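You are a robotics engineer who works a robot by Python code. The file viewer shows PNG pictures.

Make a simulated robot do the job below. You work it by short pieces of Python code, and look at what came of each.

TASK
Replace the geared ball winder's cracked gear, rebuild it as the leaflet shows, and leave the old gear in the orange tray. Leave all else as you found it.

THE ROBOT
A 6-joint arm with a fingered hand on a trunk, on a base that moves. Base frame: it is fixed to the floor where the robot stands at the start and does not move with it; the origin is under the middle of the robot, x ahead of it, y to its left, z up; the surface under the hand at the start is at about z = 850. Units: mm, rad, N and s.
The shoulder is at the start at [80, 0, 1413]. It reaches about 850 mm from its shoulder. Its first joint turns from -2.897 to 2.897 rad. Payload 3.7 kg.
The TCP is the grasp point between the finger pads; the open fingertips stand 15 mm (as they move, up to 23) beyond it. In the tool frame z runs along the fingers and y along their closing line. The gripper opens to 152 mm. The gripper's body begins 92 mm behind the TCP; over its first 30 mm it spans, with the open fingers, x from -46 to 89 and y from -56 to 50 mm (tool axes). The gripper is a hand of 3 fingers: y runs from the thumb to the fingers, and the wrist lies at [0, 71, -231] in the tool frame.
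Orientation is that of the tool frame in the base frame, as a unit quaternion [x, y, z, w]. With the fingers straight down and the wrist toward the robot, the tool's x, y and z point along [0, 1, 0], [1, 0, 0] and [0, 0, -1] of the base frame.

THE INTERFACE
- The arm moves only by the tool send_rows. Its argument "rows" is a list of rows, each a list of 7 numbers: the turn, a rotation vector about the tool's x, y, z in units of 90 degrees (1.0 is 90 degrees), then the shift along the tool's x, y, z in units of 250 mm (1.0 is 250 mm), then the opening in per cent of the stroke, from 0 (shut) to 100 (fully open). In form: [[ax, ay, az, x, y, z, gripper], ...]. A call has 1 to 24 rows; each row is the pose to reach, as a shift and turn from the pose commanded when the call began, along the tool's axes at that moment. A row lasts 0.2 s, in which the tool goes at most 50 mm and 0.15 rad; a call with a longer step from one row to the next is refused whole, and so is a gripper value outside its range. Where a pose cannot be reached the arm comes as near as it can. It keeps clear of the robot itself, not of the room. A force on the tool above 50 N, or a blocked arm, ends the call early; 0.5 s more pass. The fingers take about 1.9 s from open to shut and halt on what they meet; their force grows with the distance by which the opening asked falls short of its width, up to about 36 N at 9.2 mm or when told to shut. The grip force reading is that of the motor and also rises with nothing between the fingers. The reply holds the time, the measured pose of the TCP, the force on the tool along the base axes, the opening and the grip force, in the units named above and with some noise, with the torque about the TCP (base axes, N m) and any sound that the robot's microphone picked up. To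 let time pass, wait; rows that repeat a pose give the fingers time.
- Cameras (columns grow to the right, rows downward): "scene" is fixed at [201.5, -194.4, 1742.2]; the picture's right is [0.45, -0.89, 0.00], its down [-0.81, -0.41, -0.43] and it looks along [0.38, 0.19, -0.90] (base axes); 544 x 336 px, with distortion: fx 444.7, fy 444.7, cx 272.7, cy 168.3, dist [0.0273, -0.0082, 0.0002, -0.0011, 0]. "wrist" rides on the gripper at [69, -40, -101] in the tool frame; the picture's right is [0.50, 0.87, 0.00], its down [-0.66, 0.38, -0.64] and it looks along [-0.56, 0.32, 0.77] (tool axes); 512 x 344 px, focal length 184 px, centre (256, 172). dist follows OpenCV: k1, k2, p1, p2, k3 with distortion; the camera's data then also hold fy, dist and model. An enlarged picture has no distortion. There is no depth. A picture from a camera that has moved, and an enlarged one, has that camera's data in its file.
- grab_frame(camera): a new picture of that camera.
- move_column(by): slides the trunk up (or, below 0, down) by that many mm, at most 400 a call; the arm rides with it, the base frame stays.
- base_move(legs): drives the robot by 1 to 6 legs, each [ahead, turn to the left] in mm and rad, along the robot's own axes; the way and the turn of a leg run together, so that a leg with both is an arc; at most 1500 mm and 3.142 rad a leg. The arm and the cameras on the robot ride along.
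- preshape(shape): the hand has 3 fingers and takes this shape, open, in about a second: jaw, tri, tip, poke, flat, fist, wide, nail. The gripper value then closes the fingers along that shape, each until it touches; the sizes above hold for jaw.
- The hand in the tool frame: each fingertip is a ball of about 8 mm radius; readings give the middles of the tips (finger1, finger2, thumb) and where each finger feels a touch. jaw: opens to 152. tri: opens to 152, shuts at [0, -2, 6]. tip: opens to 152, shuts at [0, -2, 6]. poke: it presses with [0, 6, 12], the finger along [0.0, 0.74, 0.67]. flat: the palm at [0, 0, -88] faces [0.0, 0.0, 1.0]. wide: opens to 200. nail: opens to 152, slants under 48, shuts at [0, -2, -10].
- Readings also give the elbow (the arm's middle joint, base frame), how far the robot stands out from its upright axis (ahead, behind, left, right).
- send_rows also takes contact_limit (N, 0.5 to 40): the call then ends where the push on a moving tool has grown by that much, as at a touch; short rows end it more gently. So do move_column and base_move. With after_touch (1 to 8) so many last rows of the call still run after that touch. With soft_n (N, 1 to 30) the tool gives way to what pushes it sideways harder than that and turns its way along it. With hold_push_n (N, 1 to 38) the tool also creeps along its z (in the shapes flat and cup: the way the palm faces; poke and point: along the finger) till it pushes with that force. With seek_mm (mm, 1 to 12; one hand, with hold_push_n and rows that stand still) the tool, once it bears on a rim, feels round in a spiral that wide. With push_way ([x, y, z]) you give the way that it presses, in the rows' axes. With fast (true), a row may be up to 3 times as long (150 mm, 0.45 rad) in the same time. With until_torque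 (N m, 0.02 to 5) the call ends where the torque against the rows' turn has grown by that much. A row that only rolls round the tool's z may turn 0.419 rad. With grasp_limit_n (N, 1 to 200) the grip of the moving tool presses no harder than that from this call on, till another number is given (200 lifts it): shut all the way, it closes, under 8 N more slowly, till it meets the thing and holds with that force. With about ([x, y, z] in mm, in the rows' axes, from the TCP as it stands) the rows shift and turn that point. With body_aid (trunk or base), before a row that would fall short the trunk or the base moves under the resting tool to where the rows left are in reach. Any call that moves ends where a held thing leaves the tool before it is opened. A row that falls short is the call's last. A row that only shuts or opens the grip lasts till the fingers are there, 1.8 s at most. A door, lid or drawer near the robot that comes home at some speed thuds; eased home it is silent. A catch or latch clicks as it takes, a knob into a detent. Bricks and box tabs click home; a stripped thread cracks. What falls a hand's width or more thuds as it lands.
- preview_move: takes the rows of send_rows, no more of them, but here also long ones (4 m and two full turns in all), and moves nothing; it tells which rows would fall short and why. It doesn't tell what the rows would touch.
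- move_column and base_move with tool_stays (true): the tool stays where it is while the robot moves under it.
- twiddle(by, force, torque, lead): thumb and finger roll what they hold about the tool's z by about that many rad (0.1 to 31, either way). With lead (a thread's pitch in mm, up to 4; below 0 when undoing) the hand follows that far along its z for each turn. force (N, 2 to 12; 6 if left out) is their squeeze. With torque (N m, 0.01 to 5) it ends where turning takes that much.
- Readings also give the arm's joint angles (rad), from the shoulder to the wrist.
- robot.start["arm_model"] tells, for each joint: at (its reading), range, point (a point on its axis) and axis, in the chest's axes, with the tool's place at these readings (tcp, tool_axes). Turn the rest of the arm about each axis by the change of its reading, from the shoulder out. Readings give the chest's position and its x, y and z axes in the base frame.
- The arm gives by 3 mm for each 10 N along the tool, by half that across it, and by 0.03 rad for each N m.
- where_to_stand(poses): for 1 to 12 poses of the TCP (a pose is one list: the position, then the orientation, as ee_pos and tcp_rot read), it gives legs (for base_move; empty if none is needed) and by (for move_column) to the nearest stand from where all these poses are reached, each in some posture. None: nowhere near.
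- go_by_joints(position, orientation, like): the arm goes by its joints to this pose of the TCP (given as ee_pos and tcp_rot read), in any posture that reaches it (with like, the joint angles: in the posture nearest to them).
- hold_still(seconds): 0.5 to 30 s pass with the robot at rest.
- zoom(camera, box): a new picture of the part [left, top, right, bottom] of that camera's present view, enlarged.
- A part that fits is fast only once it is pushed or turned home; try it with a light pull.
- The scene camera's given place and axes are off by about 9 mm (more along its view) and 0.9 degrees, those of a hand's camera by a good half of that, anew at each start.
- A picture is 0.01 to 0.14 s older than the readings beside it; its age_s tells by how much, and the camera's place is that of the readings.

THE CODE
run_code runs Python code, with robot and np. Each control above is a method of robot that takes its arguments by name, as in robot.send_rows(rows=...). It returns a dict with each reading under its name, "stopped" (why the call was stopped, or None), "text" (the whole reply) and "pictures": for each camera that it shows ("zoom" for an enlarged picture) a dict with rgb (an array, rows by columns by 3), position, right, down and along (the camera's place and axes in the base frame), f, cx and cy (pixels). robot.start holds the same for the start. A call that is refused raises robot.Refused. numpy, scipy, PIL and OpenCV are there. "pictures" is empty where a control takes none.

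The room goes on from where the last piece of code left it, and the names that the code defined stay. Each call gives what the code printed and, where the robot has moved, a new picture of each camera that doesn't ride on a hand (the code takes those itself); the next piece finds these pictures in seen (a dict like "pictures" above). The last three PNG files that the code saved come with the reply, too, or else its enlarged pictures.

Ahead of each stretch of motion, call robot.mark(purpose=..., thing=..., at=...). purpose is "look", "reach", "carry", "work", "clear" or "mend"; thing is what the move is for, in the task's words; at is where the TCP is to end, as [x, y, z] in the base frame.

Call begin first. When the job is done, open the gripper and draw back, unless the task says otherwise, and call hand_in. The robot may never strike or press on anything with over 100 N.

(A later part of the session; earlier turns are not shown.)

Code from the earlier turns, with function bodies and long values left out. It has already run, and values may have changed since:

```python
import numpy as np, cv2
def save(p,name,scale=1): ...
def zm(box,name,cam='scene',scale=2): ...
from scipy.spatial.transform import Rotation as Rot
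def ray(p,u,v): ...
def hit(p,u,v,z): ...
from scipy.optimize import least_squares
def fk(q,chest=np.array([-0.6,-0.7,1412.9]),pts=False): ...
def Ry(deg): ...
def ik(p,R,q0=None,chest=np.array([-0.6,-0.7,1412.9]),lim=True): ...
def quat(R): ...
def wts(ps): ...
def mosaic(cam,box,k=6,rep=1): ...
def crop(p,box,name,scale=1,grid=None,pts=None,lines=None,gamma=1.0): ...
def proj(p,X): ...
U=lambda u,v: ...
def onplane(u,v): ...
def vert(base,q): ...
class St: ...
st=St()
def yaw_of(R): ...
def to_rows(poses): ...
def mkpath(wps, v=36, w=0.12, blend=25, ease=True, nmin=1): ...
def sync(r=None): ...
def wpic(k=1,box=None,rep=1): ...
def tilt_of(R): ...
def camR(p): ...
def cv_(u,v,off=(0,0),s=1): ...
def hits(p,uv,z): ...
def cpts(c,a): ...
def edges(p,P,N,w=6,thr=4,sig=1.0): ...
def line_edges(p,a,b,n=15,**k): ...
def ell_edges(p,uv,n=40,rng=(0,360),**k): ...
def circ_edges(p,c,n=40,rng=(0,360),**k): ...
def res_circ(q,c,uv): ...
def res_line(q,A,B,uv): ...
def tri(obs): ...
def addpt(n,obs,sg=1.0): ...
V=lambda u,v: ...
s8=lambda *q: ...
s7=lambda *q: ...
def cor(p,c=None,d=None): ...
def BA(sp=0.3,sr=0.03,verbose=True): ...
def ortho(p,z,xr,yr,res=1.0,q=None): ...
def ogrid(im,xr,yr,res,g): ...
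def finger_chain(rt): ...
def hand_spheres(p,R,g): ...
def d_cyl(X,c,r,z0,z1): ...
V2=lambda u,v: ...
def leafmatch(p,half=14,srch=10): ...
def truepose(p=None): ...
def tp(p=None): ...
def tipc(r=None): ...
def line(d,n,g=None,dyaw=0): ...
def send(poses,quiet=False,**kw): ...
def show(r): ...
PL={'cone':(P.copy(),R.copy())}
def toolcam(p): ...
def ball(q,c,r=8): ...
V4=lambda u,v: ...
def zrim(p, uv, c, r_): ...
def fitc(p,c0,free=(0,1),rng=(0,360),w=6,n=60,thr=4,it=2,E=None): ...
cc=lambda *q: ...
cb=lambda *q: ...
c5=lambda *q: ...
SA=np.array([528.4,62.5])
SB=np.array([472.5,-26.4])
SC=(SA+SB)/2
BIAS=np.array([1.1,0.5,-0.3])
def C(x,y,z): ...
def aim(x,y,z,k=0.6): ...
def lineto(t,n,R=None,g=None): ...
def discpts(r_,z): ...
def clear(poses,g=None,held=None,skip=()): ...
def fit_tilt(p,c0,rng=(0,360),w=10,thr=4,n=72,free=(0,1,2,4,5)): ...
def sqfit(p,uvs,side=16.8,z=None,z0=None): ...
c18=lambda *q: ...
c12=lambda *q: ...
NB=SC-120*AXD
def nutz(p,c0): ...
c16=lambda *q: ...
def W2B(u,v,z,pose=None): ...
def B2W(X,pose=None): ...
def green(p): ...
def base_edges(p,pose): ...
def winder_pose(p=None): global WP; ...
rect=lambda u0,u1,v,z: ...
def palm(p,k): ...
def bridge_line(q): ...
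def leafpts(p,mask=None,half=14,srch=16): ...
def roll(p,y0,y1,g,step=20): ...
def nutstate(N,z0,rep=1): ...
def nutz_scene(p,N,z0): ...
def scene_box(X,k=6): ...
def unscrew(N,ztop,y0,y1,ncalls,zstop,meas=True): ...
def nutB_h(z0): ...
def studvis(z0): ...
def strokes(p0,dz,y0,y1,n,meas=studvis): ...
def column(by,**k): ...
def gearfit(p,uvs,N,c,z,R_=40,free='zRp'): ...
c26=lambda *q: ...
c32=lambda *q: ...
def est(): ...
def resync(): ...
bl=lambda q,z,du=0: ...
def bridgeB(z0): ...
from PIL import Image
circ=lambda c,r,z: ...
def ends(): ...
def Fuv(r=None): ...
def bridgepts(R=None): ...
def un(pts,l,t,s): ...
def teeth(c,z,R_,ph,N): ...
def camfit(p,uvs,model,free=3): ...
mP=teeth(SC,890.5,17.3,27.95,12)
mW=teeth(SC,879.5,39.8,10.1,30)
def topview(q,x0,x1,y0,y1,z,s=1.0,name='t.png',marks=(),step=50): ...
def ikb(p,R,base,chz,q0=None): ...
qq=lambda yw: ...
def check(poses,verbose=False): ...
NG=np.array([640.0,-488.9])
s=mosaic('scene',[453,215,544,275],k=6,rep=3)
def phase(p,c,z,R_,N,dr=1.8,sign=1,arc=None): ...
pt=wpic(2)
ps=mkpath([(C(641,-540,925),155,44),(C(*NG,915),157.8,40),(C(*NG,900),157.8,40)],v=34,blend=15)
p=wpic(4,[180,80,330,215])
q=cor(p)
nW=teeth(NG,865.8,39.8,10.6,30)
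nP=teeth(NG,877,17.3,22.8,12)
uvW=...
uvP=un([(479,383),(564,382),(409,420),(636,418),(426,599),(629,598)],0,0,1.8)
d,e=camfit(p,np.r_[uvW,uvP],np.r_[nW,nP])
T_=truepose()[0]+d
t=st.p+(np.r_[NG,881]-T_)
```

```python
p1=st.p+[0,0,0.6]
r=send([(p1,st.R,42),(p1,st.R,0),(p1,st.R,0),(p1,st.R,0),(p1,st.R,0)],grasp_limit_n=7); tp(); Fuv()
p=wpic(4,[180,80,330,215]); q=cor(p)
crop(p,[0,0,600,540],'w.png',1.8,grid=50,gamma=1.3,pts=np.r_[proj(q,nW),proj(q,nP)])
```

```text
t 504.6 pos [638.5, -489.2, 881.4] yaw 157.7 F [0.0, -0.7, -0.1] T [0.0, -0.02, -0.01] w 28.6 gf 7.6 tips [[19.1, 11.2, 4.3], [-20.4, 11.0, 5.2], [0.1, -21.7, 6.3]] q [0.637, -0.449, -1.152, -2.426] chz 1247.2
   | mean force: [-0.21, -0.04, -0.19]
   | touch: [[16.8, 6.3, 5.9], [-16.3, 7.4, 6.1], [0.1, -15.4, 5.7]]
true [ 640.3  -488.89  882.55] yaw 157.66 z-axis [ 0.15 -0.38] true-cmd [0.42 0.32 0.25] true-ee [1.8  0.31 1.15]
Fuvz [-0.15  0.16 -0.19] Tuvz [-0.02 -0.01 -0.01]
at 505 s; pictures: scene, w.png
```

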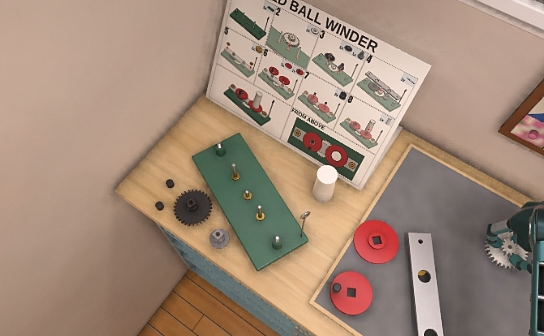

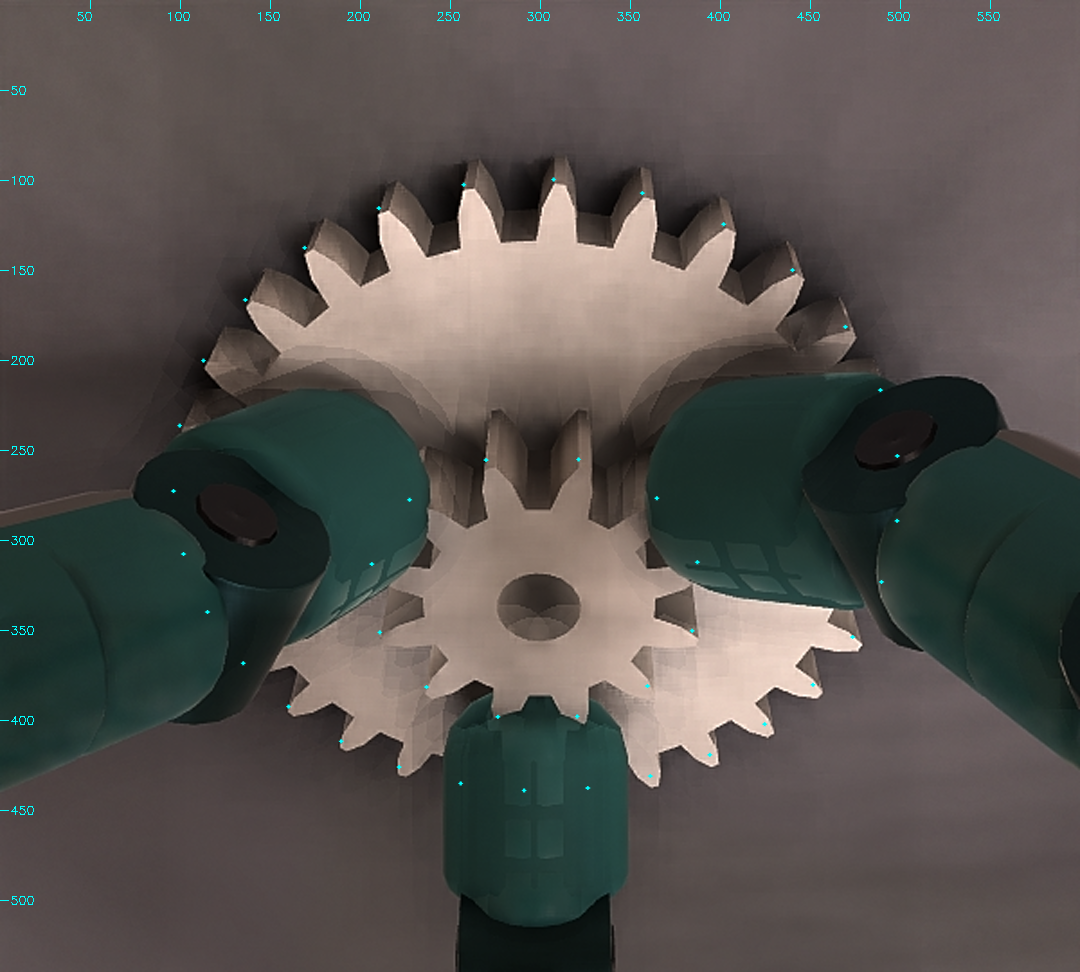

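```python
robot.mark(purpose='carry',thing='new gear',at=[*SC,897])
REF_new0=p
p0=st.p.copy()
r=send([(p0+[0,0,z],st.R,0) for z in (3,9,18,30,40,44)]); tp(); Fuv()
def inhand(p,uvs,N,R_,z0,ph0=None):
    # gear pose in the tool frame from tooth tips
    q=cor(p); P,R=truepose(p); R=p['R'] if False else R
    X=hits(q,np.array(uvs,float),P[2]-z0); return (X-P)@R
def hole(p,zt=4.5,r_=4.4,free=(0,1,2)):
    P,R=truepose(p); c,n,e=fitc(p,[P[0],P[1],P[2]-zt,r_],free=free,w=10,thr=2,n=40); return np.round((c[:3]-P)@R,2),round(c[3],2),n,round(e,2)
p=wpic(6,[215,130,300,187]); print(hole(REF_new0),hole(p),hole(REF_new0,free=(0,1)),hole(p,free=(0,1)))
crop(p,[0,0,510,342],'w.png',2)
```

```text
t 506.3 pos [639.3, -488.6, 925.8] yaw 157.7 F [0.6, -0.4, -0.8] T [-0.01, 0.03, -0.02] w 27.9 gf 7.0 tips [[19.2, 10.9, 5.8], [-20.4, 11.2, 5.6], [0.1, -21.7, 6.3]] q [0.764, -0.426, -1.283, -2.491] chz 1247.2
   | touch: [[16.3, 6.1, 5.9], [-16.4, 7.1, 6.5], [0.0, -16.4, 6.1]]
true [ 639.64 -487.7   924.42] yaw 157.63 z-axis [ 0.09 -0.33] true-cmd [-0.24  1.51 -1.88] true-ee [ 0.34  0.9  -1.38]
Fuvz [-0.02 -0.72 -0.8 ] Tuvz [ 0.02  0.02 -0.02]
(array([-0.67,  1.2 ,  5.27]), np.float64(4.4), 40, 0.14) (array([-0.43,  1.1 ,  5.12]), np.float64(4.4), 40, 0.12) (array([-0.15,  0.91,  4.49]), np.float64(4.4), 40, 0.1) (array([-0.01,  0.87,  4.5 ]), np.float64(4.4), 40, 0.16)
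at 506 s; pictures: scene, w.png
```

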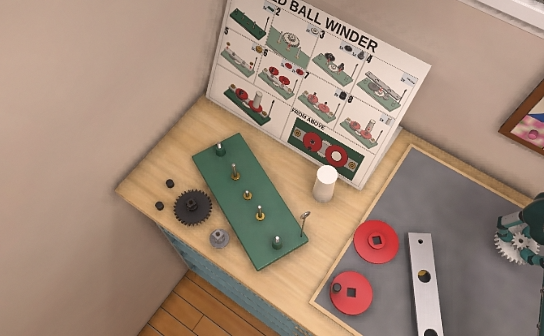

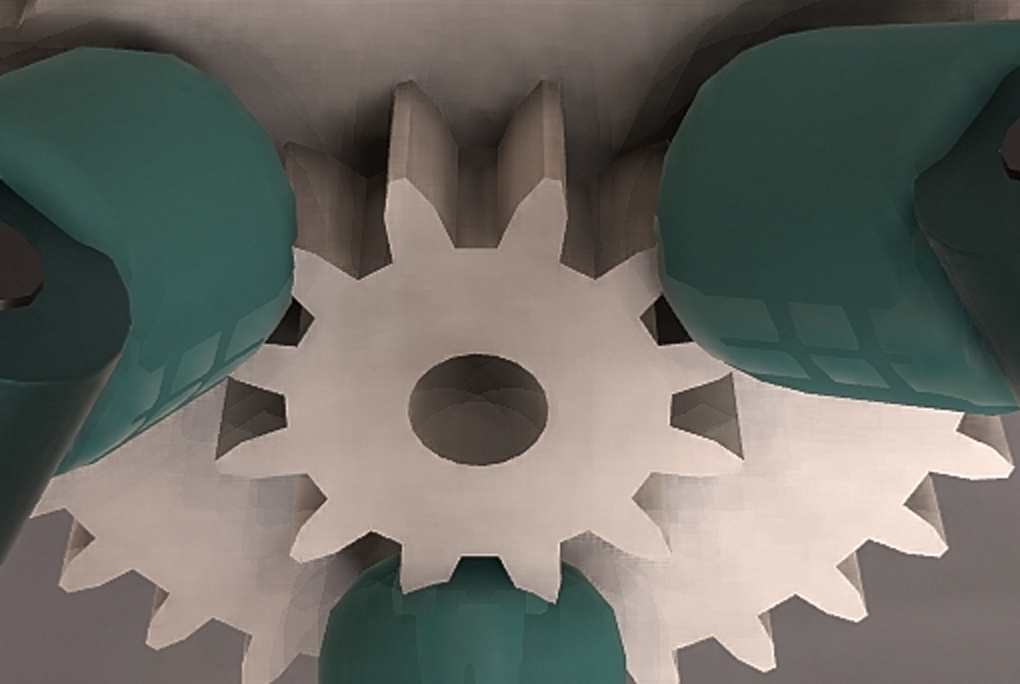

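```python
r=column(165)
ch=np.array(st.r['chest position']); hd=np.degrees(st.r['robot x, y, heading'][2])
Rb=Rot.from_euler('z',hd,degrees=True).as_matrix()
t=Rb@np.array([495,18,1088.])+[ch[0],ch[1],0]
ps=mkpath([(C(*t),132.85+hd+6,0)],v=36); check(ps)
r=send(ps); tp()
p=wpic(6,[215,130,300,187]); print(hole(p),hole(p,free=(0,1)), st.r['robot x, y, heading'])
```

```text
t 509.1 pos [637.4, -488.6, 1090.0] yaw 157.7 F [0.6, -0.2, -0.8] T [0.03, -0.01, 0.02] w 28.2 gf 6.6 tips [[18.7, 11.1, 5.1], [-20.4, 11.2, 5.6], [0.1, -21.7, 6.3]] q [0.766, -0.426, -1.286, -2.491] chz 1409.3
   | touch: [[16.0, 5.5, 5.4], [-15.9, 6.5, 5.4], [-0.4, -15.4, 6.5]]
rows 10 ik err 0.0 q5min -1.99 q6min -2.64 q3min 0.89
t 511.6 pos [421.0, -664.9, 1088.5] yaw 128.9 F [-0.1, 0.1, 0.5] T [0.01, 0.01, -0.01] w 28.2 gf 7.4 tips [[20.6, 11.4, 6.6], [-20.4, 11.2, 5.6], [0.1, -21.7, 6.3]] q [2.068, -0.585, -1.986, -2.642] chz 1409.4
   | touch: [[16.3, 6.4, 5.4], [-16.5, 7.1, 5.4], [0.3, -16.1, 6.2]]
true [ 423.42 -664.45 1086.68] yaw 128.87 z-axis [ 0.1  -0.21] true-cmd [-0.23  1.35 -1.62] true-ee [ 2.42  0.45 -1.82]
(array([-0.46,  1.11,  5.  ]), np.float64(4.4), 40, 0.12) (array([-0.12,  0.92,  4.5 ]), np.float64(4.4), 40, 0.14) [-64.7, -595.2, -0.181]
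at 512 s; pictures: scene, 1415_zoom.png
```

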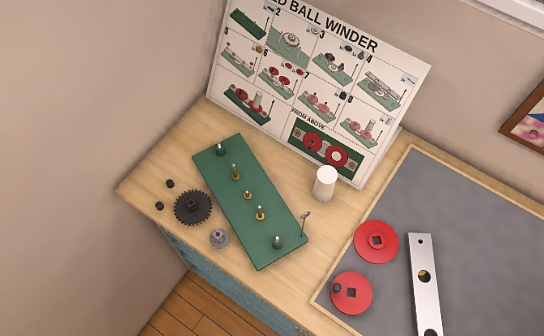

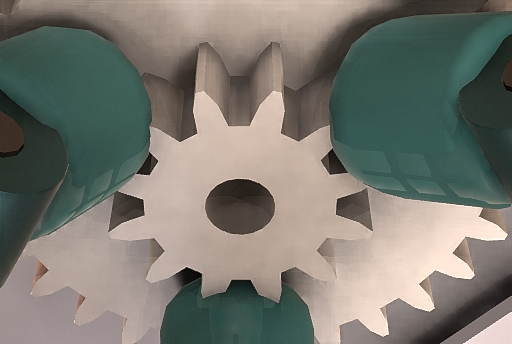

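```python
r=robot.base_move(legs=[[0,float(np.radians(-85.6))],[-572,0],[0,float(np.radians(96.2))]]); st.r=r; print(r['text'])
p=wpic(6,[215,130,300,187]); print(hole(p),hole(p,free=(0,1)))
tp()
p=wpic(2); Image.fromarray(p['rgb']).save('w.png')
```

```text
time: 523.1
ee_pos: [479.0, -2.9, 1088.3]
tcp_rot: [-0.43, 0.903, -0.002, 0.002]
wrist_force: [-0.2, -0.3, -0.4]
ft_torque: [-0.02, -0.01, 0.02]
grip_width: 27.9
gripper_force: 6.8
shape: jaw
fingertips: [[19.1, 11.0, 5.5], [-19.0, 11.3, 6.6], [0.1, -21.7, 6.3]]
touch: [[15.0, 6.2, 5.7], [-15.6, 6.7, 6.1], [-0.2, -16.2, 5.4]]
joint angles: [-0.19, 0.476, 0.0, 2.068, -0.581, -1.984, -2.641]
elbow: [249.1, 4.8, 1119.7]
trunk travel left (down, up): [-770.0, 70.0]
robot x, y, heading: [-12.2, -37.4, 0.02]
stands out: [549.0, 268.0, 304.0, 304.0]
chest position: [-14.0, -36.8, 1408.9]
chest axes: [[0.9997, 0.0225, -0.0001], [-0.0225, 0.9997, 0.0], [0.0001, 0.0, 1.0]]
(array([-0.86,  0.45,  4.74]), np.float64(4.4), 40, 0.09) (array([-0.69,  0.37,  4.5 ]), np.float64(4.4), 40, 0.1)
true [ 479.15   -1.9  1088.15] yaw 140.97 z-axis [ 0.28 -0.01] true-cmd [ 55.49 663.9   -0.15] true-ee [ 0.15  1.   -0.15]
at 523 s; pictures: scene, w.png
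```

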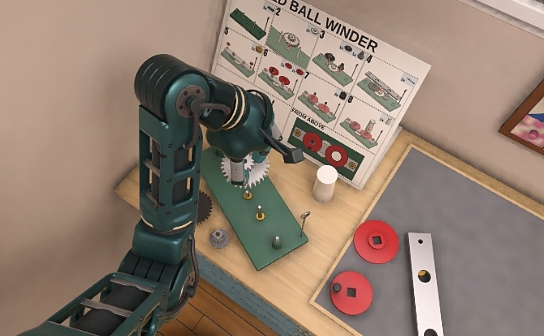

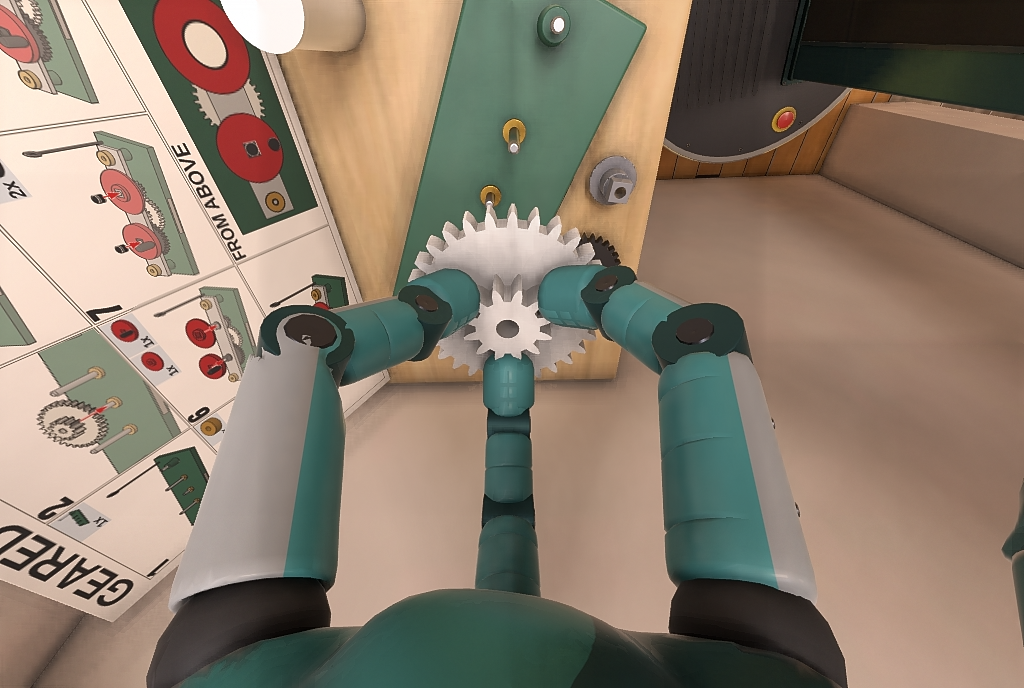

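```python
st.R=Ry(140.95); st.p=est()-BIAS
ps=mkpath([(C(*SC,1010),135,0),(C(*SC,925),132.85,0)],v=34,blend=25); check(ps)
an=np.linspace(0,2*np.pi,36); held=np.r_[np.c_[40*np.cos(an),40*np.sin(an),np.full(36,24.5)],np.c_[40*np.cos(an),40*np.sin(an),np.full(36,16.)]]
clear(ps,g=28,held=held)
r=send(ps); tp()
p=wpic(4,[170,0,345,215]); q=cor(p)
L=[proj(q,circ(SB,9,870.5)),proj(q,circ(SB,2.5,922)),proj(q,circ(NB,2.6,910.5)),proj(q,circ(SA,2.5,922))]
crop(p,[0,0,700,860],'w.png',1.3,grid=50,lines=L)
```

```text
rows 7 ik err 0.0 q5min -1.96 q6min -2.60 q3min 1.61
clear {'guide': 44, 'shaftB': 9, 'shaftA': 9}
t 525.0 pos [501.6, 17.7, 927.1] yaw 132.8 F [0.0, -0.2, -0.9] T [0.0, -0.01, -0.02] w 28.2 gf 6.6 tips [[19.1, 11.0, 5.5], [-19.0, 11.3, 6.6], [0.1, -21.7, 6.3]] q [1.604, -0.602, -1.552, -2.162] chz 1408.9
   | touch: [[15.9, 5.5, 4.1], [-15.5, 7.3, 6.5], [-1.2, -15.4, 6.1]]
true [503.04  18.54 925.89] yaw 132.87 z-axis [0.27 0.28] true-cmd [3.69 0.99 0.59] true-ee [ 1.44  0.84 -1.21]
at 525 s; pictures: scene, w.png
```

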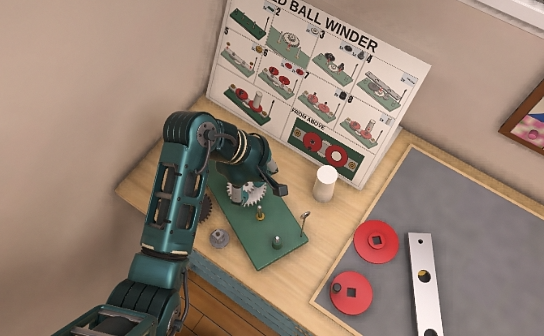

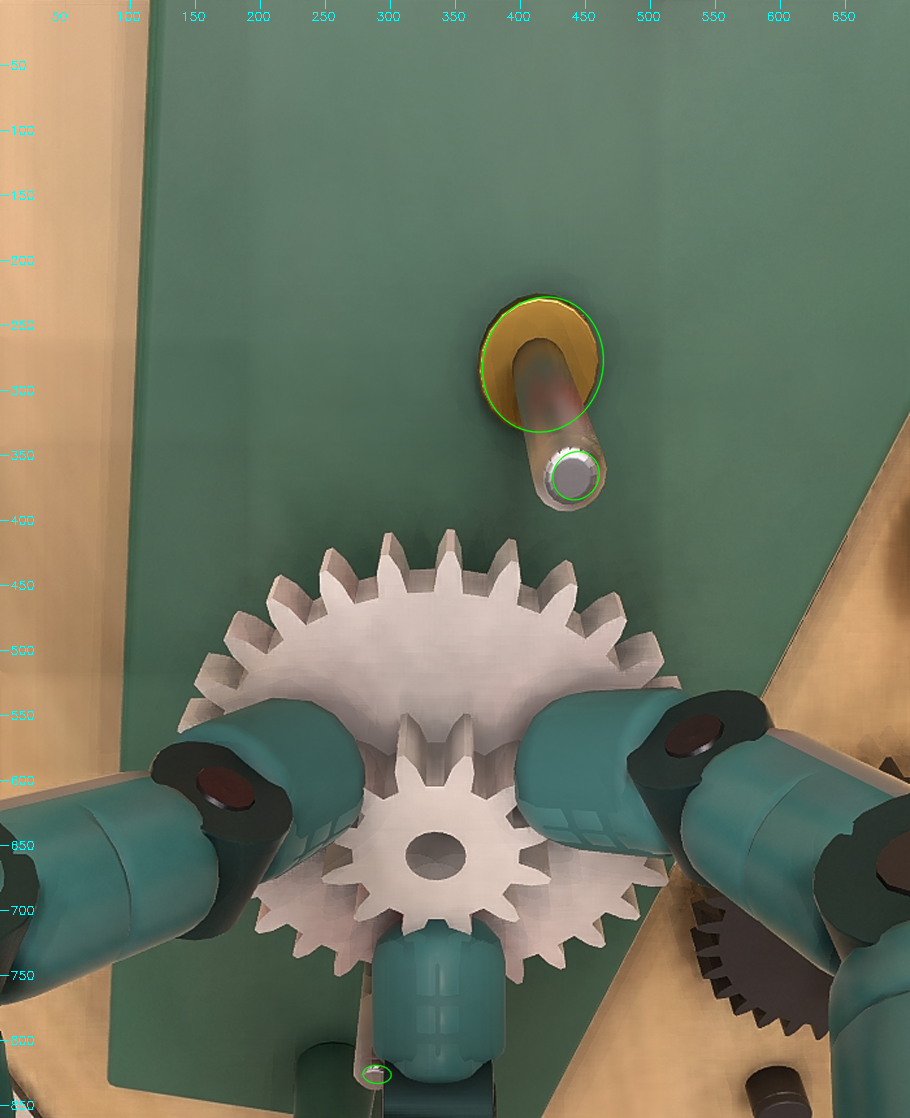

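```python
uvW=un([(179,729),(193,681),(225,638),(270,603),(325,577),(386,563),(451,559),(514,567),(572,587),(624,618),(665,659),(257,929),(293,954),(338,975),(518,983),(563,968),(604,945),(639,917),(668,883)],0,0,1.3)
uvP=un([(403,760),(469,760),(322,881),(549,879),(356,917),(516,917)],0,0,1.3)
def gpose(p,sets,x0,free=(0,1,2,3,4,5),d=None,w=None):
    # sets: (uv, R, dz, N, phase offset); x = centre xyz, tilt x,y (deg), phase(deg)
    q=cor(p,d=None if d is None else np.r_[d,0,0,0]); x0=np.array(x0,float); free=list(free)
    def model(x,R_,dz,N,po):
        L=teeth((0,0),dz,R_,x[5]+po,N) if N else np.array([[0,0,dz]])
        return L@Rot.from_rotvec(np.radians([x[3],x[4],0])).as_matrix().T+x[:3]
    for it in range(2):
        J=[np.linalg.norm(np.array(s_[0])[:,None]-proj(q,model(x0,*s_[1:]))[None],axis=2).argmin(1) for s_ in sets]
        def f(v):
            x=x0.copy(); x[free]=v
            return np.concatenate([(proj(q,model(x,*s_[1:])[j])-s_[0]).ravel() for s_,j in zip(sets,J)])
        s=least_squares(f,x0[free],loss='soft_l1'); x0[free]=s.x
    return x0,float(np.sqrt((s.fun**2).mean()))
cc,n,e=fitc(p,[*SB,870.5,8.8],free=(0,1,3),w=5,thr=2,n=50,rng=(130,400)); print('collar',cc-[*SB,0,0],n,e)
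cs,n,e=fitc(p,[*SB,922,2.2],free=(0,1,3),w=4,thr=2,n=30); print('shaft top',cs-[*SB,0,0],n,e)
print('shaftA top',hit(cor(p),*un([(375,1076)],0,0,1.3)[0],922)[:2]-SA)
ch_,n,e=fitc(p,[502.5,19,921,4.4],free=(0,1,2),w=8,thr=2,n=40); print('hole',ch_,n,e)
hu=proj(cor(p),ch_[:3])
x,e=gpose(p,[(uvW,39.8,-11.2,30,0),(uvP,17.3,0,12,0),(np.repeat(hu,4,0),0,0,0,0)],[*ch_[:3],0,0,57.85]); print(x,e)
```

```text
collar [  0.62  -0.24 870.5    8.79] 37 0.22709100750695893
shaft top [  0.11  -0.06 922.     2.43] 23 0.5498767306693955
shaftA top [0.45 0.42]
hole [503.51  19.66 920.95   4.4 ] 40 0.08343166220511211
[503.3   19.24 921.61  -0.09   0.4   57.6 ] 1.3166164968290013
at 525 s; pictures: none, as the robot has not moved
```

```python
for dz in (-11,-12,-12.5,-13):
    print(dz,gpose(p,[(uvW,39.8,dz,30,0),(uvP,17.3,0,12,0),(np.repeat(hu,4,0),0,0,0,0)],[*ch_[:3],0,0,57.85]))
t=st.p+[-2.5,-1.6,-8]
r=send(lineto(t,3)); tp()
def locB(p):
    cc,n,e=fitc(p,[*SB,870.5,8.8],free=(0,1),w=7,thr=2,n=50,rng=(130,400)); cs,n2,e2=fitc(p,[*SB,922,2.4],free=(0,1),w=5,thr=2,n=30)
    print('collarB',cc[:2]-SB,n,'%.2f'%e,'topB',cs[:2]-SB,n2,'%.2f'%e2); return cc[:2]-SB,cs[:2]-SB
p=wpic(4,[170,0,345,215]); locB(p); P_=truepose(p)[0]
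ch_,n,e=fitc(p,[*P_[:2],P_[2]-4.7,4.4],free=(0,1),w=10,thr=2,n=40); print('hole',ch_[:2]-SC,ch_[2],n,e)
```

```text
-11 (array([503.29,  19.22, 921.57,  -0.24,   0.47,  57.59]), 1.2976146143770786)
-12 (array([503.34,  19.32, 921.89,   0.44,   0.2 ,  57.61]), 1.6192836428175954)
-12.5 (array([503.37,  19.39, 922.07,   0.77,   0.07,  57.62]), 1.9277803345235687)
-13 (array([503.4 ,  19.47, 922.22,   1.14,  -0.07,  57.62]), 2.281631080755786)
t 526.1 pos [497.4, 14.6, 917.2] yaw 132.8 F [-0.6, -0.6, -0.7] T [-0.01, -0.02, -0.03] w 27.9 gf 7.2 tips [[19.1, 11.0, 5.5], [-19.0, 11.3, 6.6], [0.1, -20.5, 5.7]] q [1.604, -0.602, -1.534, -2.154] chz 1408.9
   | touch: [[14.4, 6.0, 5.2], [-16.1, 6.7, 5.7], [-1.2, -15.8, 6.1]]
true [498.8   15.58 917.22] yaw 132.83 z-axis [0.39 0.19] true-cmd [ 1.95 -0.37 -0.08] true-ee [1.4  0.98 0.02]
collarB [ 0.66 -1.01] 37 0.24 topB [-0.13  0.08] 16 0.49
hole [-1.32 -1.58] 912.5229762276757 40 0.062064942493431405
at 526 s; pictures: scene, 1445_zoom.png, 1446_zoom.png, 1447_zoom.png
```

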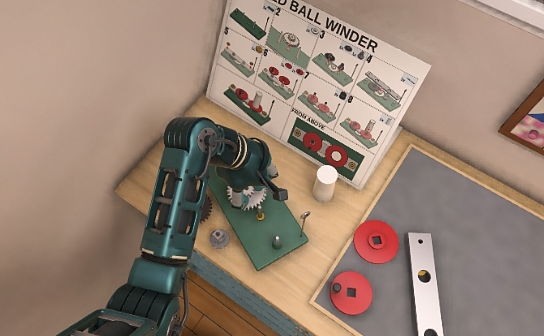

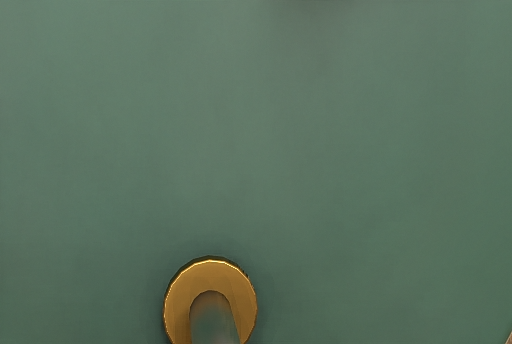

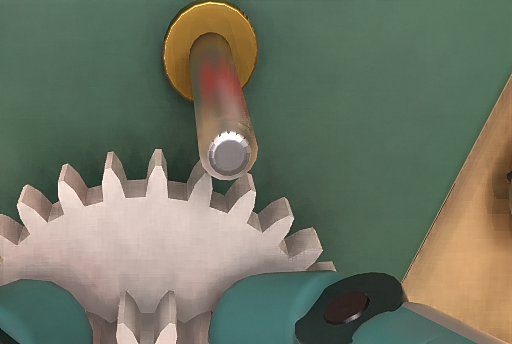

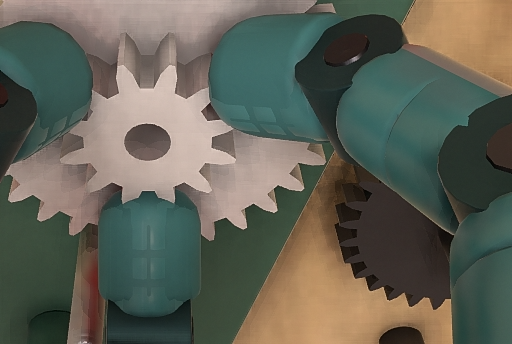

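```python
t=st.p+[1.1,1.3,0]
ps=[(t+[0,0,-0.5],st.R,0)]+[(t+[0,0,-z],st.R,0) for z in np.r_[np.arange(2,10,1.5),np.arange(11,27,2.5)]]
r=send(ps,contact_limit=3); tp(); Fuv()
p=wpic(4,[170,0,345,215]); locB(p); P_=truepose(p)[0]
crop(p,[0,0,700,860],'w.png',1.3,grid=50,lines=[proj(cor(p),circ(SB,8.8,870.5)),proj(cor(p),circ(SB,2.4,922))])
```

```text
t 528.5 pos [497.9, 18.1, 908.9] yaw 132.8 F [0.7, -0.3, -0.2] T [0.03, 0.03, -0.03] w 27.0 gf 6.8 tips [[16.9, 10.7, 5.1], [-18.8, 9.8, 5.0], [0.1, -20.5, 5.7]] q [1.571, -0.606, -1.51, -2.129] chz 1408.9
   | touch: [[16.0, 4.8, 8.8], [-15.2, 5.3, 8.2], [-1.8, -16.4, 6.9]]
   | stopped in row 10: the force on the tool changed by as much as was asked; the commanded pose now lies on the row's line, as far along as the tool got
true [497.61  19.68 908.96] yaw 132.95 z-axis [0.38 0.22] true-cmd [-0.34  2.43  0.03] true-ee [-0.29  1.58  0.06]
Fuvz [ 0.12 -0.75 -0.2 ] Tuvz [ 0.04 -0.01 -0.03]
collarB [-0.4   0.84] 37 0.21 topB [-0.48  0.43] 17 0.44
at 529 s; pictures: scene, w.png
```

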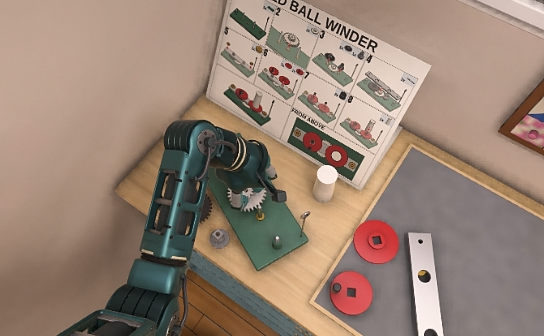

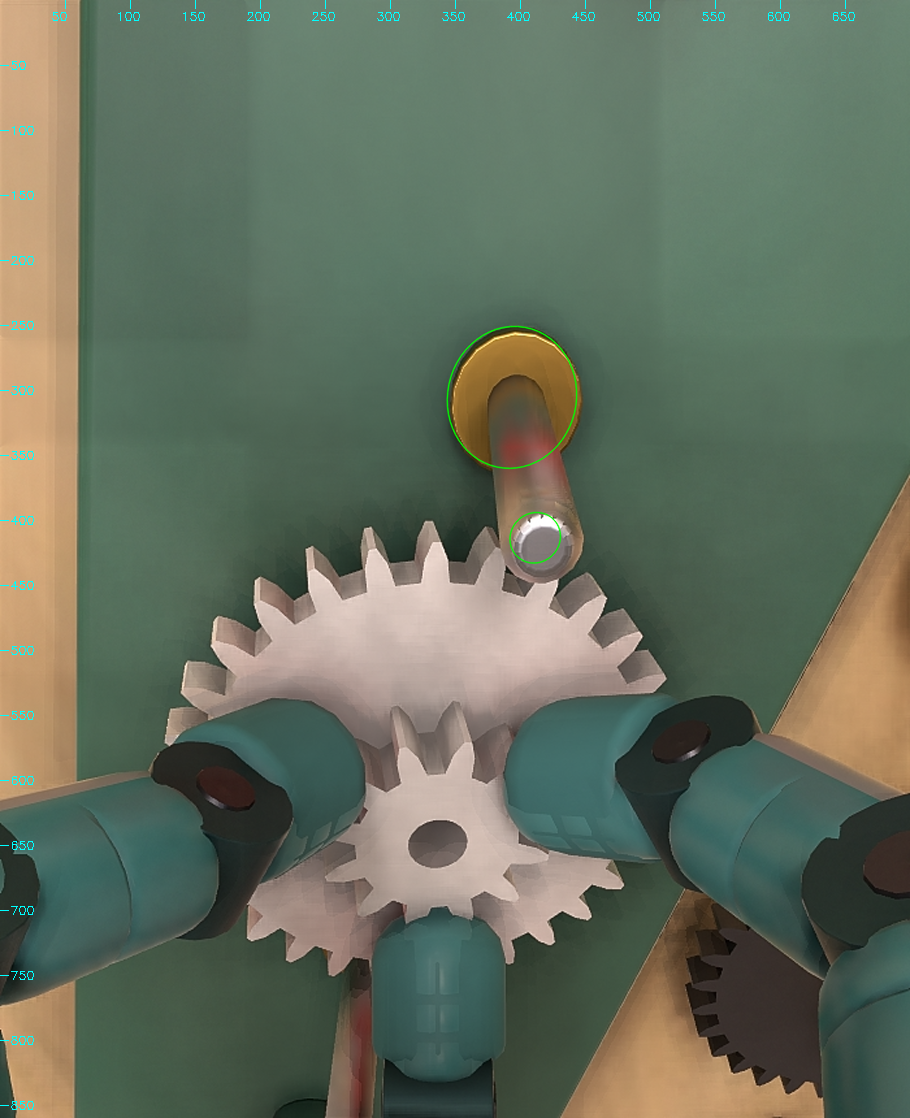

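```python
uvW=un([(166,737),(183,693),(215,644),(257,604),(312,576),(372,555),(434,549),(497,554),(552,578),(602,600),(642,636),(666,680),(249,938),(287,962),(331,976),(513,962),(554,943),(591,918),(623,887)],0,0,1.3)
uvP=un([(403,750),(469,742),(324,876),(548,855),(360,911),(518,898)],0,0,1.3)
ch_,n,e=fitc(p,[*SC,902,4.4],free=(0,1,2),w=14,thr=2,n=40); print('hole',ch_,n,e)
hu=un([(438,843.5)],0,0,1.3)
x,e=gpose(p,[(uvW,39.8,-11.2,30,0),(uvP,17.3,0,12,0),(np.repeat(hu,4,0),0,0,0,0)],[*SC,902,0,0,60],d=[0.45,-0.5,0]); print(x,e)
x,e=gpose(p,[(uvW,39.8,-11.2,30,0),(uvP,17.3,0,12,0),(np.repeat(hu,4,0),0,0,0,0)],x,d=[0.45,-0.5,0]); print(x,e)
Rg=Rot.from_rotvec(np.radians([x[3],x[4],0])).as_matrix(); print('bottom',x[:3]+Rg@[0,0,-19.5]-[*SC,0])
s=scene_box(np.r_[SC,890],6); q=cor(s)
crop(s,[100,30,450,330],'s.png',3,lines=[proj(q,circ(SC,39.8,891))],pts=proj(q,teeth((0,0),-11.2,39.8,x[5],30)@Rg.T+x[:3]))
q=cor(p,d=np.r_[0.45,-0.5,0,0,0,0])
crop(p,[100,380,560,790],'w.png',2.2,pts=np.r_[proj(q,teeth((0,0),-11.2,39.8,x[5],30)@Rg.T+x[:3]),proj(q,teeth((0,0),0,17.3,x[5],12)@Rg.T+x[:3])])
```

```text
hole [496.27   6.71 918.56   4.4 ] 13 0.41611129582431805
[498.19  20.09 901.51  -2.11  -7.71  58.35] 1.5240420678045796
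[498.19  20.09 901.51  -2.11  -7.71  58.35] 1.5240420810192443
bottom [  0.36   1.32 882.2 ]
at 529 s; pictures: s.png, w.png
```

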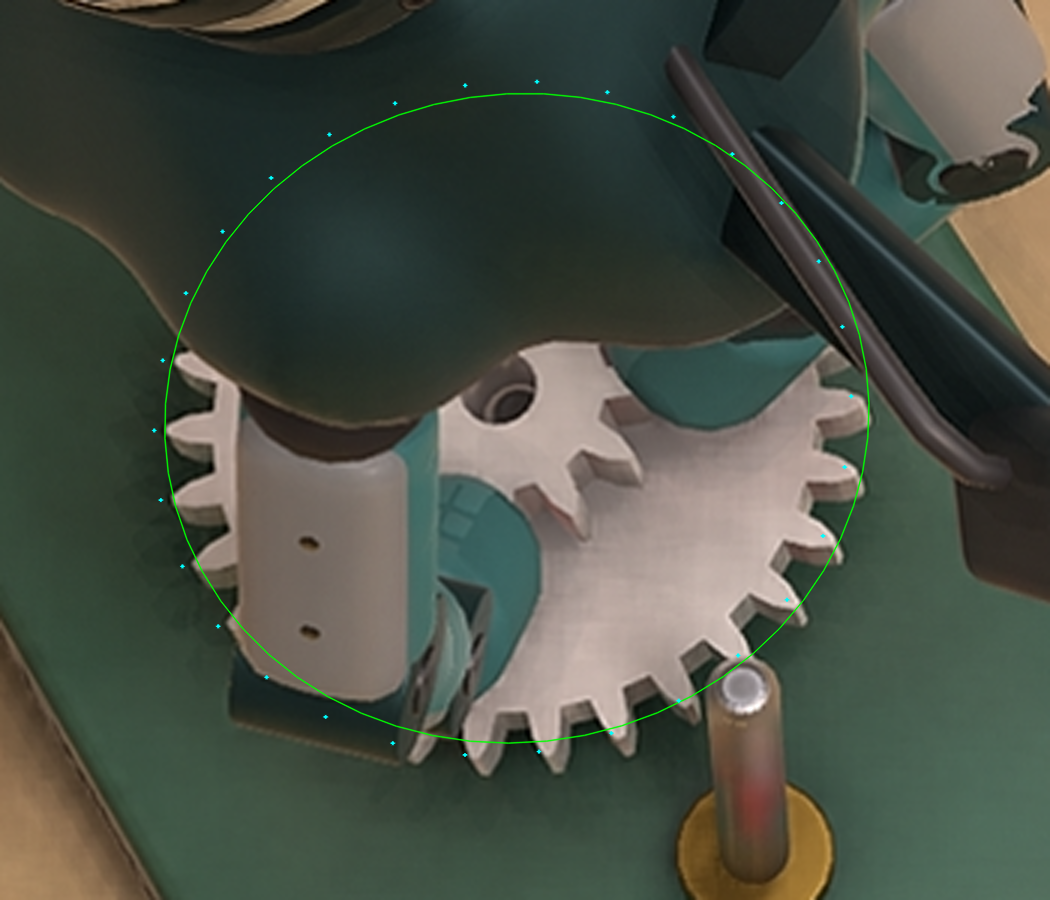

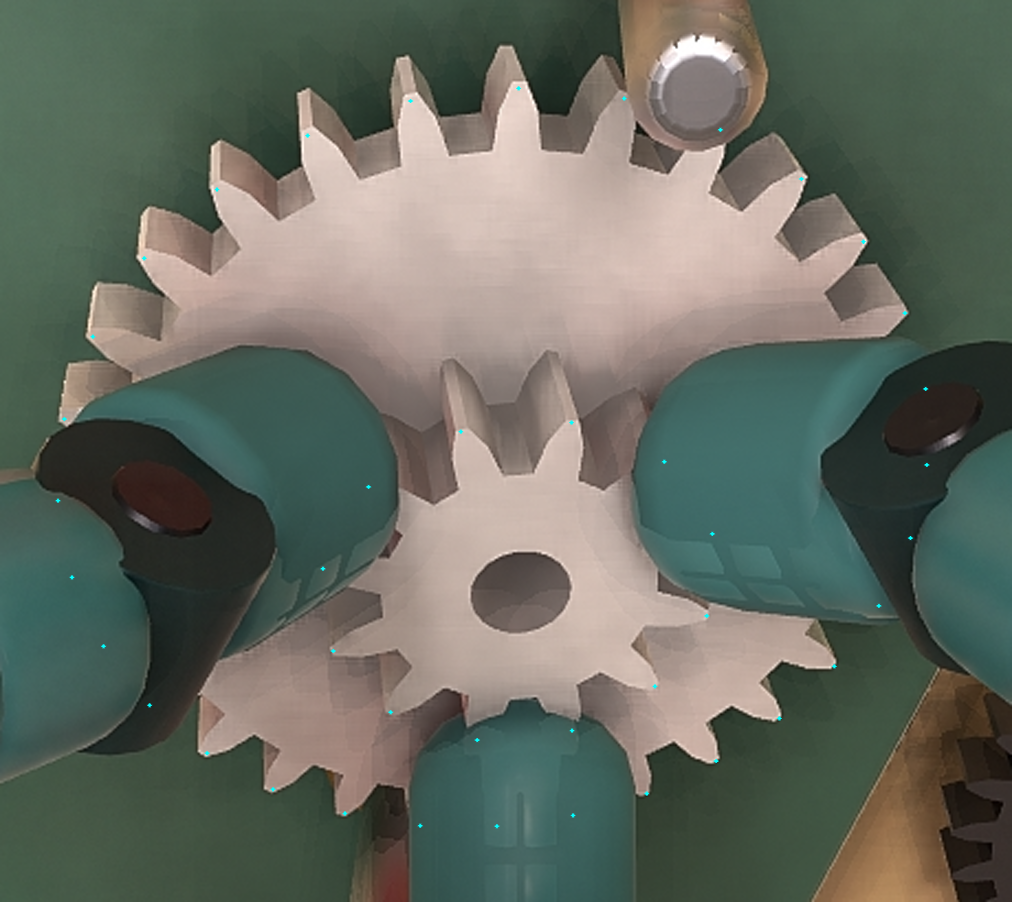

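```python
t=st.p+[2.1,-1.2,0]
ps=[(t,st.R,0),(t,st.R,0)]+[(t+[0,0,-z],st.R,0) for z in np.arange(1.5,16,1.5)]
r=send(ps,contact_limit=3); tp(); Fuv()
p=wpic(4,[170,0,345,215]); locB(p); P_=truepose(p)[0]
crop(p,[0,200,700,860],'w.png',1.5,grid=50,lines=[proj(cor(p),circ(SB,8.8,870.5)),proj(cor(p),circ(SB,2.4,922))],pts=np.r_[proj(cor(p),mW),proj(cor(p),mP)])
s=scene_box(np.r_[SC,890],6); q=cor(s)
crop(s,[100,30,450,330],'s.png',3,pts=np.r_[proj(q,mW),proj(q,mP)])
```

```text
t 529.6 pos [499.3, 16.9, 909.5] yaw 132.8 F [-0.9, 0.2, -0.1] T [-0.01, 0.0, 0.0] w 11.6 gf 0.0 tips [[13.2, 7.3, 5.4], [-12.8, 8.0, 5.8], [-0.3, -13.1, 5.4]] q [1.566, -0.604, -1.506, -2.131] chz 1408.9
   | stopped in row 4: the held thing left the tool; the commanded pose is now the measured one
true [501.8   17.79 908.59] yaw 132.80 z-axis [0.31 0.27] true-cmd [ 2.5   0.89 -0.91] true-ee [ 2.5   0.89 -0.91]
Fuvz [-0.31  0.87 -0.1 ] Tuvz [-0.01  0.01  0.  ]
collarB [ 1.31 -0.67] 22 0.18 topB [ 0.2  -0.14] 13 0.48
at 530 s; pictures: scene, w.png, s.png
```

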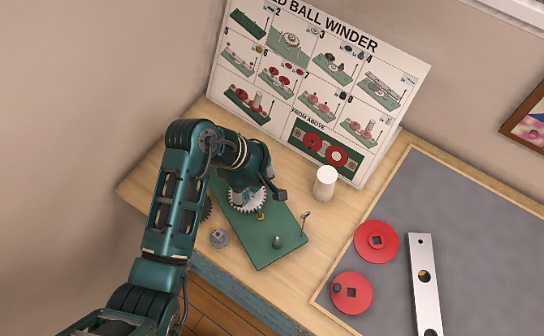

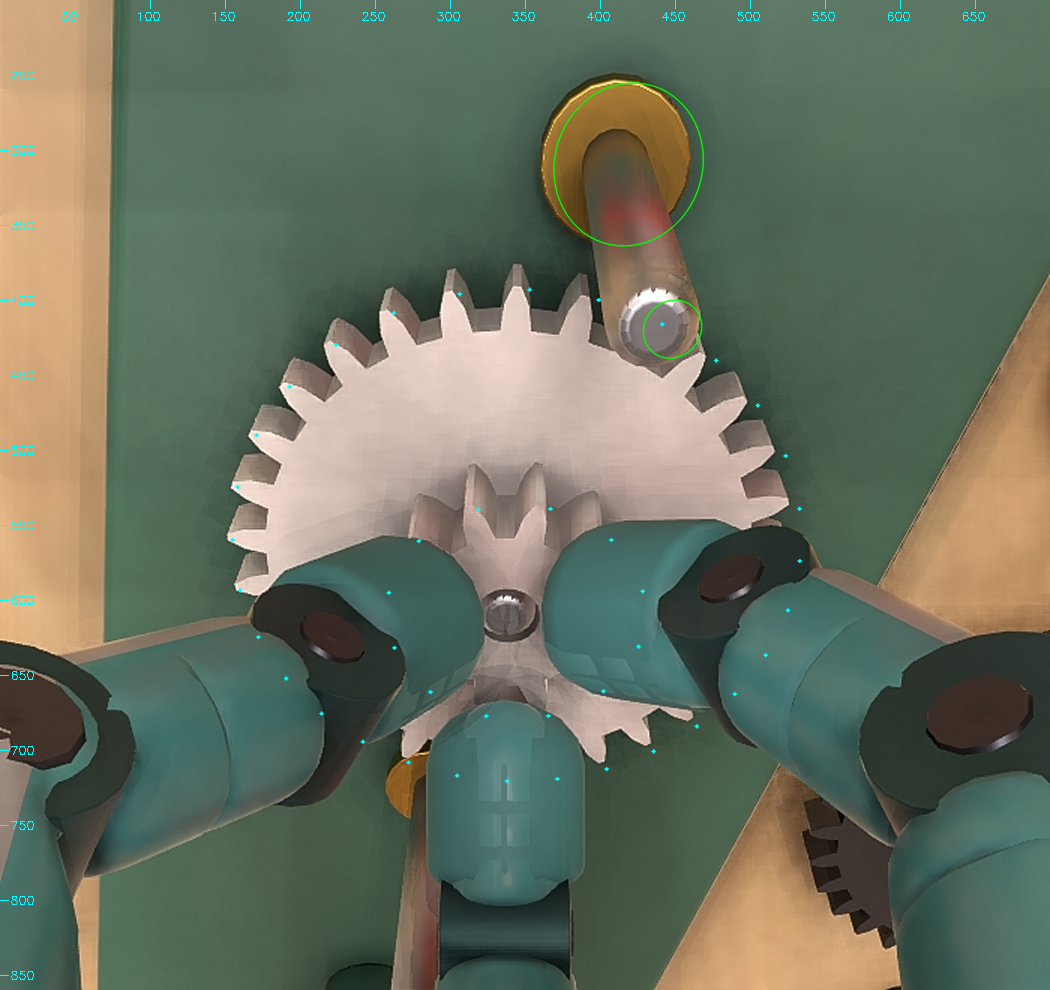

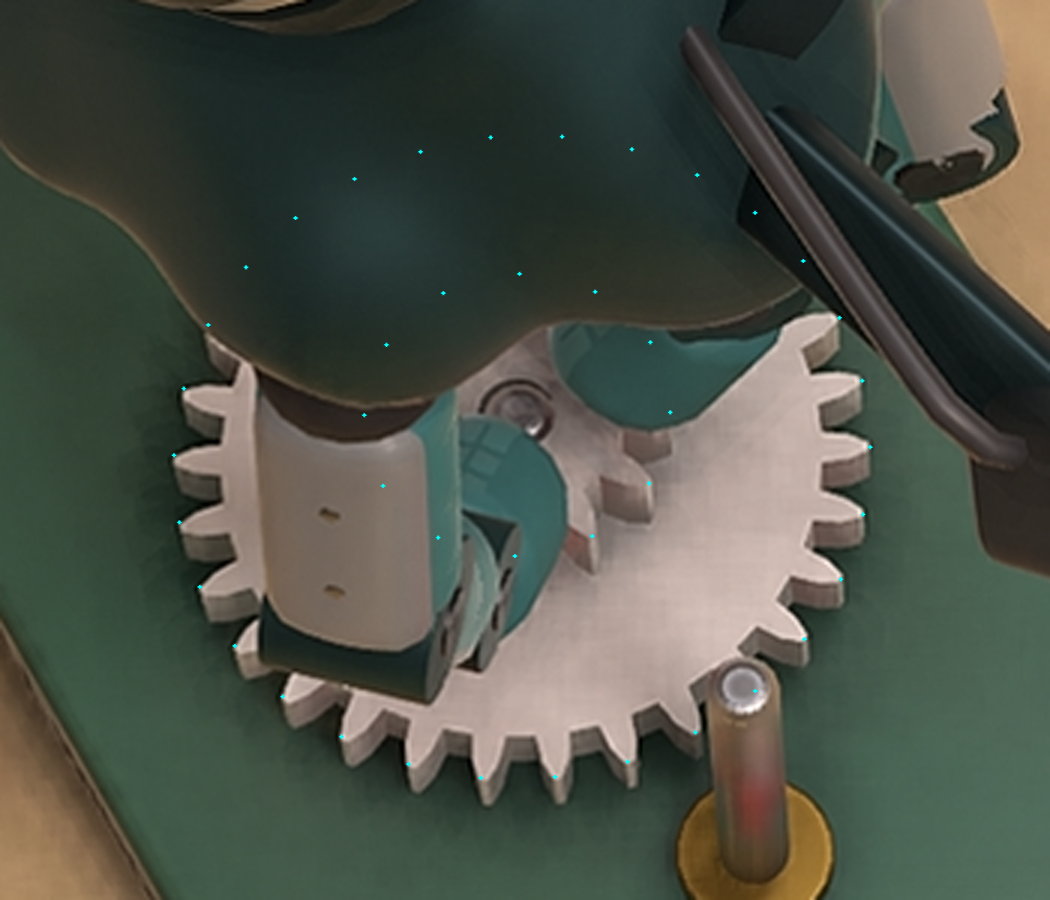

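```python
robot.mark(purpose='reach',thing='big black gear',at=[424.3,108.4,883])
st.R=Ry(132.85); st.g=12
bp=PL['big'][0]
ps=mkpath([(st.p+[0,0,42],None,24),(C(bp[0],bp[1],945),140,36),(C(bp[0],bp[1],908),140,36)],v=32,blend=18); check(ps); clear(ps)
r=send(ps); tp()
p=wpic(4,[190,80,320,215]); q=cor(p)
bA=teeth(bp,867.3,39.7,9.4,30)
crop(p,[0,0,520,540],'w.png',1.9,grid=50,gamma=0.6,pts=proj(q,bA))
```

```text
rows 8 ik err 0.0 q5min -1.73 q6min -2.20 q3min 1.60
clear {'guide': 37, 'shaftB': 24, 'shaftA': 12, 'bigP': 9}
t 531.8 pos [426.4, 107.3, 907.7] yaw 139.8 F [0.0, 0.6, 0.8] T [-0.02, 0.01, 0.03] w 35.2 gf 0.0 tips [[22.1, 12.9, 5.7], [-22.5, 14.2, 5.9], [0.4, -25.6, 6.5]] q [1.728, -0.663, -1.635, -2.026] chz 1408.9
true [426.98 107.76 906.2 ] yaw 139.80 z-axis [0.58 0.18] true-cmd [ 3.12 -0.14 -2.1 ] true-ee [ 0.58  0.46 -1.5 ]
at 532 s; pictures: scene, w.png
```

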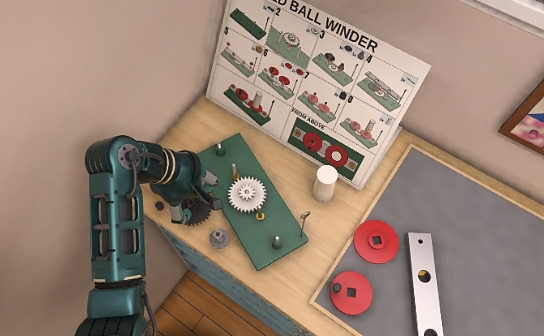

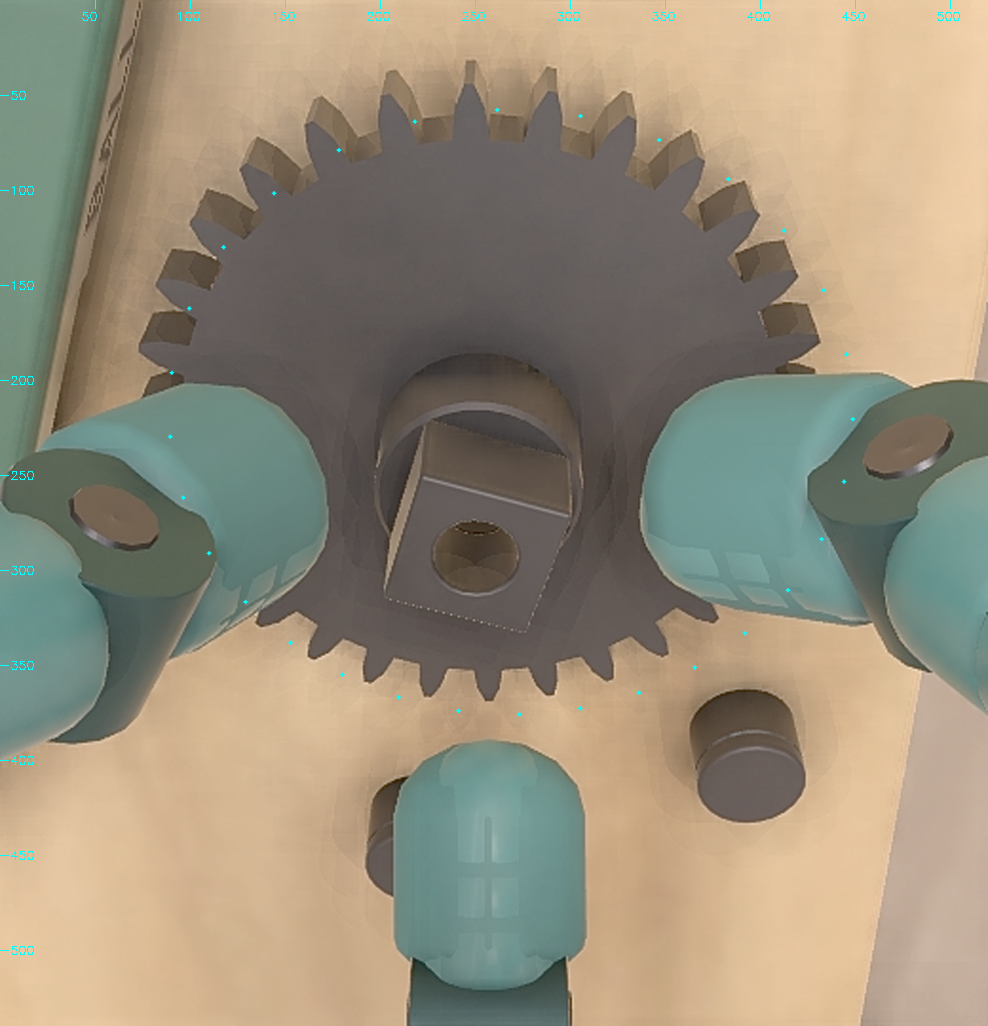

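```python
uvA=un([(140,348),(157,283),(191,222),(242,166),(307,122),(386,94),(470,84),(554,91),(634,116),(704,159),(759,213),(798,275),(819,340),(259,624),(311,658),(368,683),(428,696),(489,701),(551,695),(611,680),(666,655),(717,620)],0,0,1.9)
x,e=gpose(p,[(uvA,39.7,0,30,0)],[bp[0]+2.5,bp[1]-2,867.3,0,0,9.4],free=(0,1,2,5)); P_,R_=truepose(p); print(x,e,P_-x[:3])
st.R=R_.copy()
t=st.p+(x[:3]+[0,0,15.9]-P_)
ps=lineto(t+[0,0,8],2,Ry(140),35)+[(t+[0,0,2],Ry(140),34),(t,Ry(140),34),(t,Ry(140),34)]
r=send(ps); tp()
p=wpic(4,[190,80,320,215]); q=cor(p)
def tipsnap(p,M,c,sign=-1,w=9):
    # refine predicted tooth tips: outermost tooth-coloured point along the radial line
    return M
crop(p,[0,0,520,540],'w.png',1.9,grid=50,gamma=0.6,pts=proj(q,teeth(x[:2],x[2],39.7,x[5],30)))
```

```text
[427.78 105.42 867.43   0.     0.     8.46] 0.43670370050009627 [-0.8   2.34 38.77]
t 532.9 pos [426.7, 105.2, 884.8] yaw 140.3 F [-0.7, -0.3, -0.4] T [0.04, 0.03, 0.02] w 33.8 gf 0.0 tips [[21.7, 13.1, 6.4], [-22.4, 12.4, 6.3], [-0.3, -25.1, 5.9]] q [1.658, -0.656, -1.571, -1.995] chz 1408.9
true [427.19 104.48 883.4 ] yaw 140.23 z-axis [ 0.12 -0.09] true-cmd [ 2.53 -1.09 -2.03] true-ee [ 0.49 -0.72 -1.4 ]
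at 533 s; pictures: scene, w.png
```

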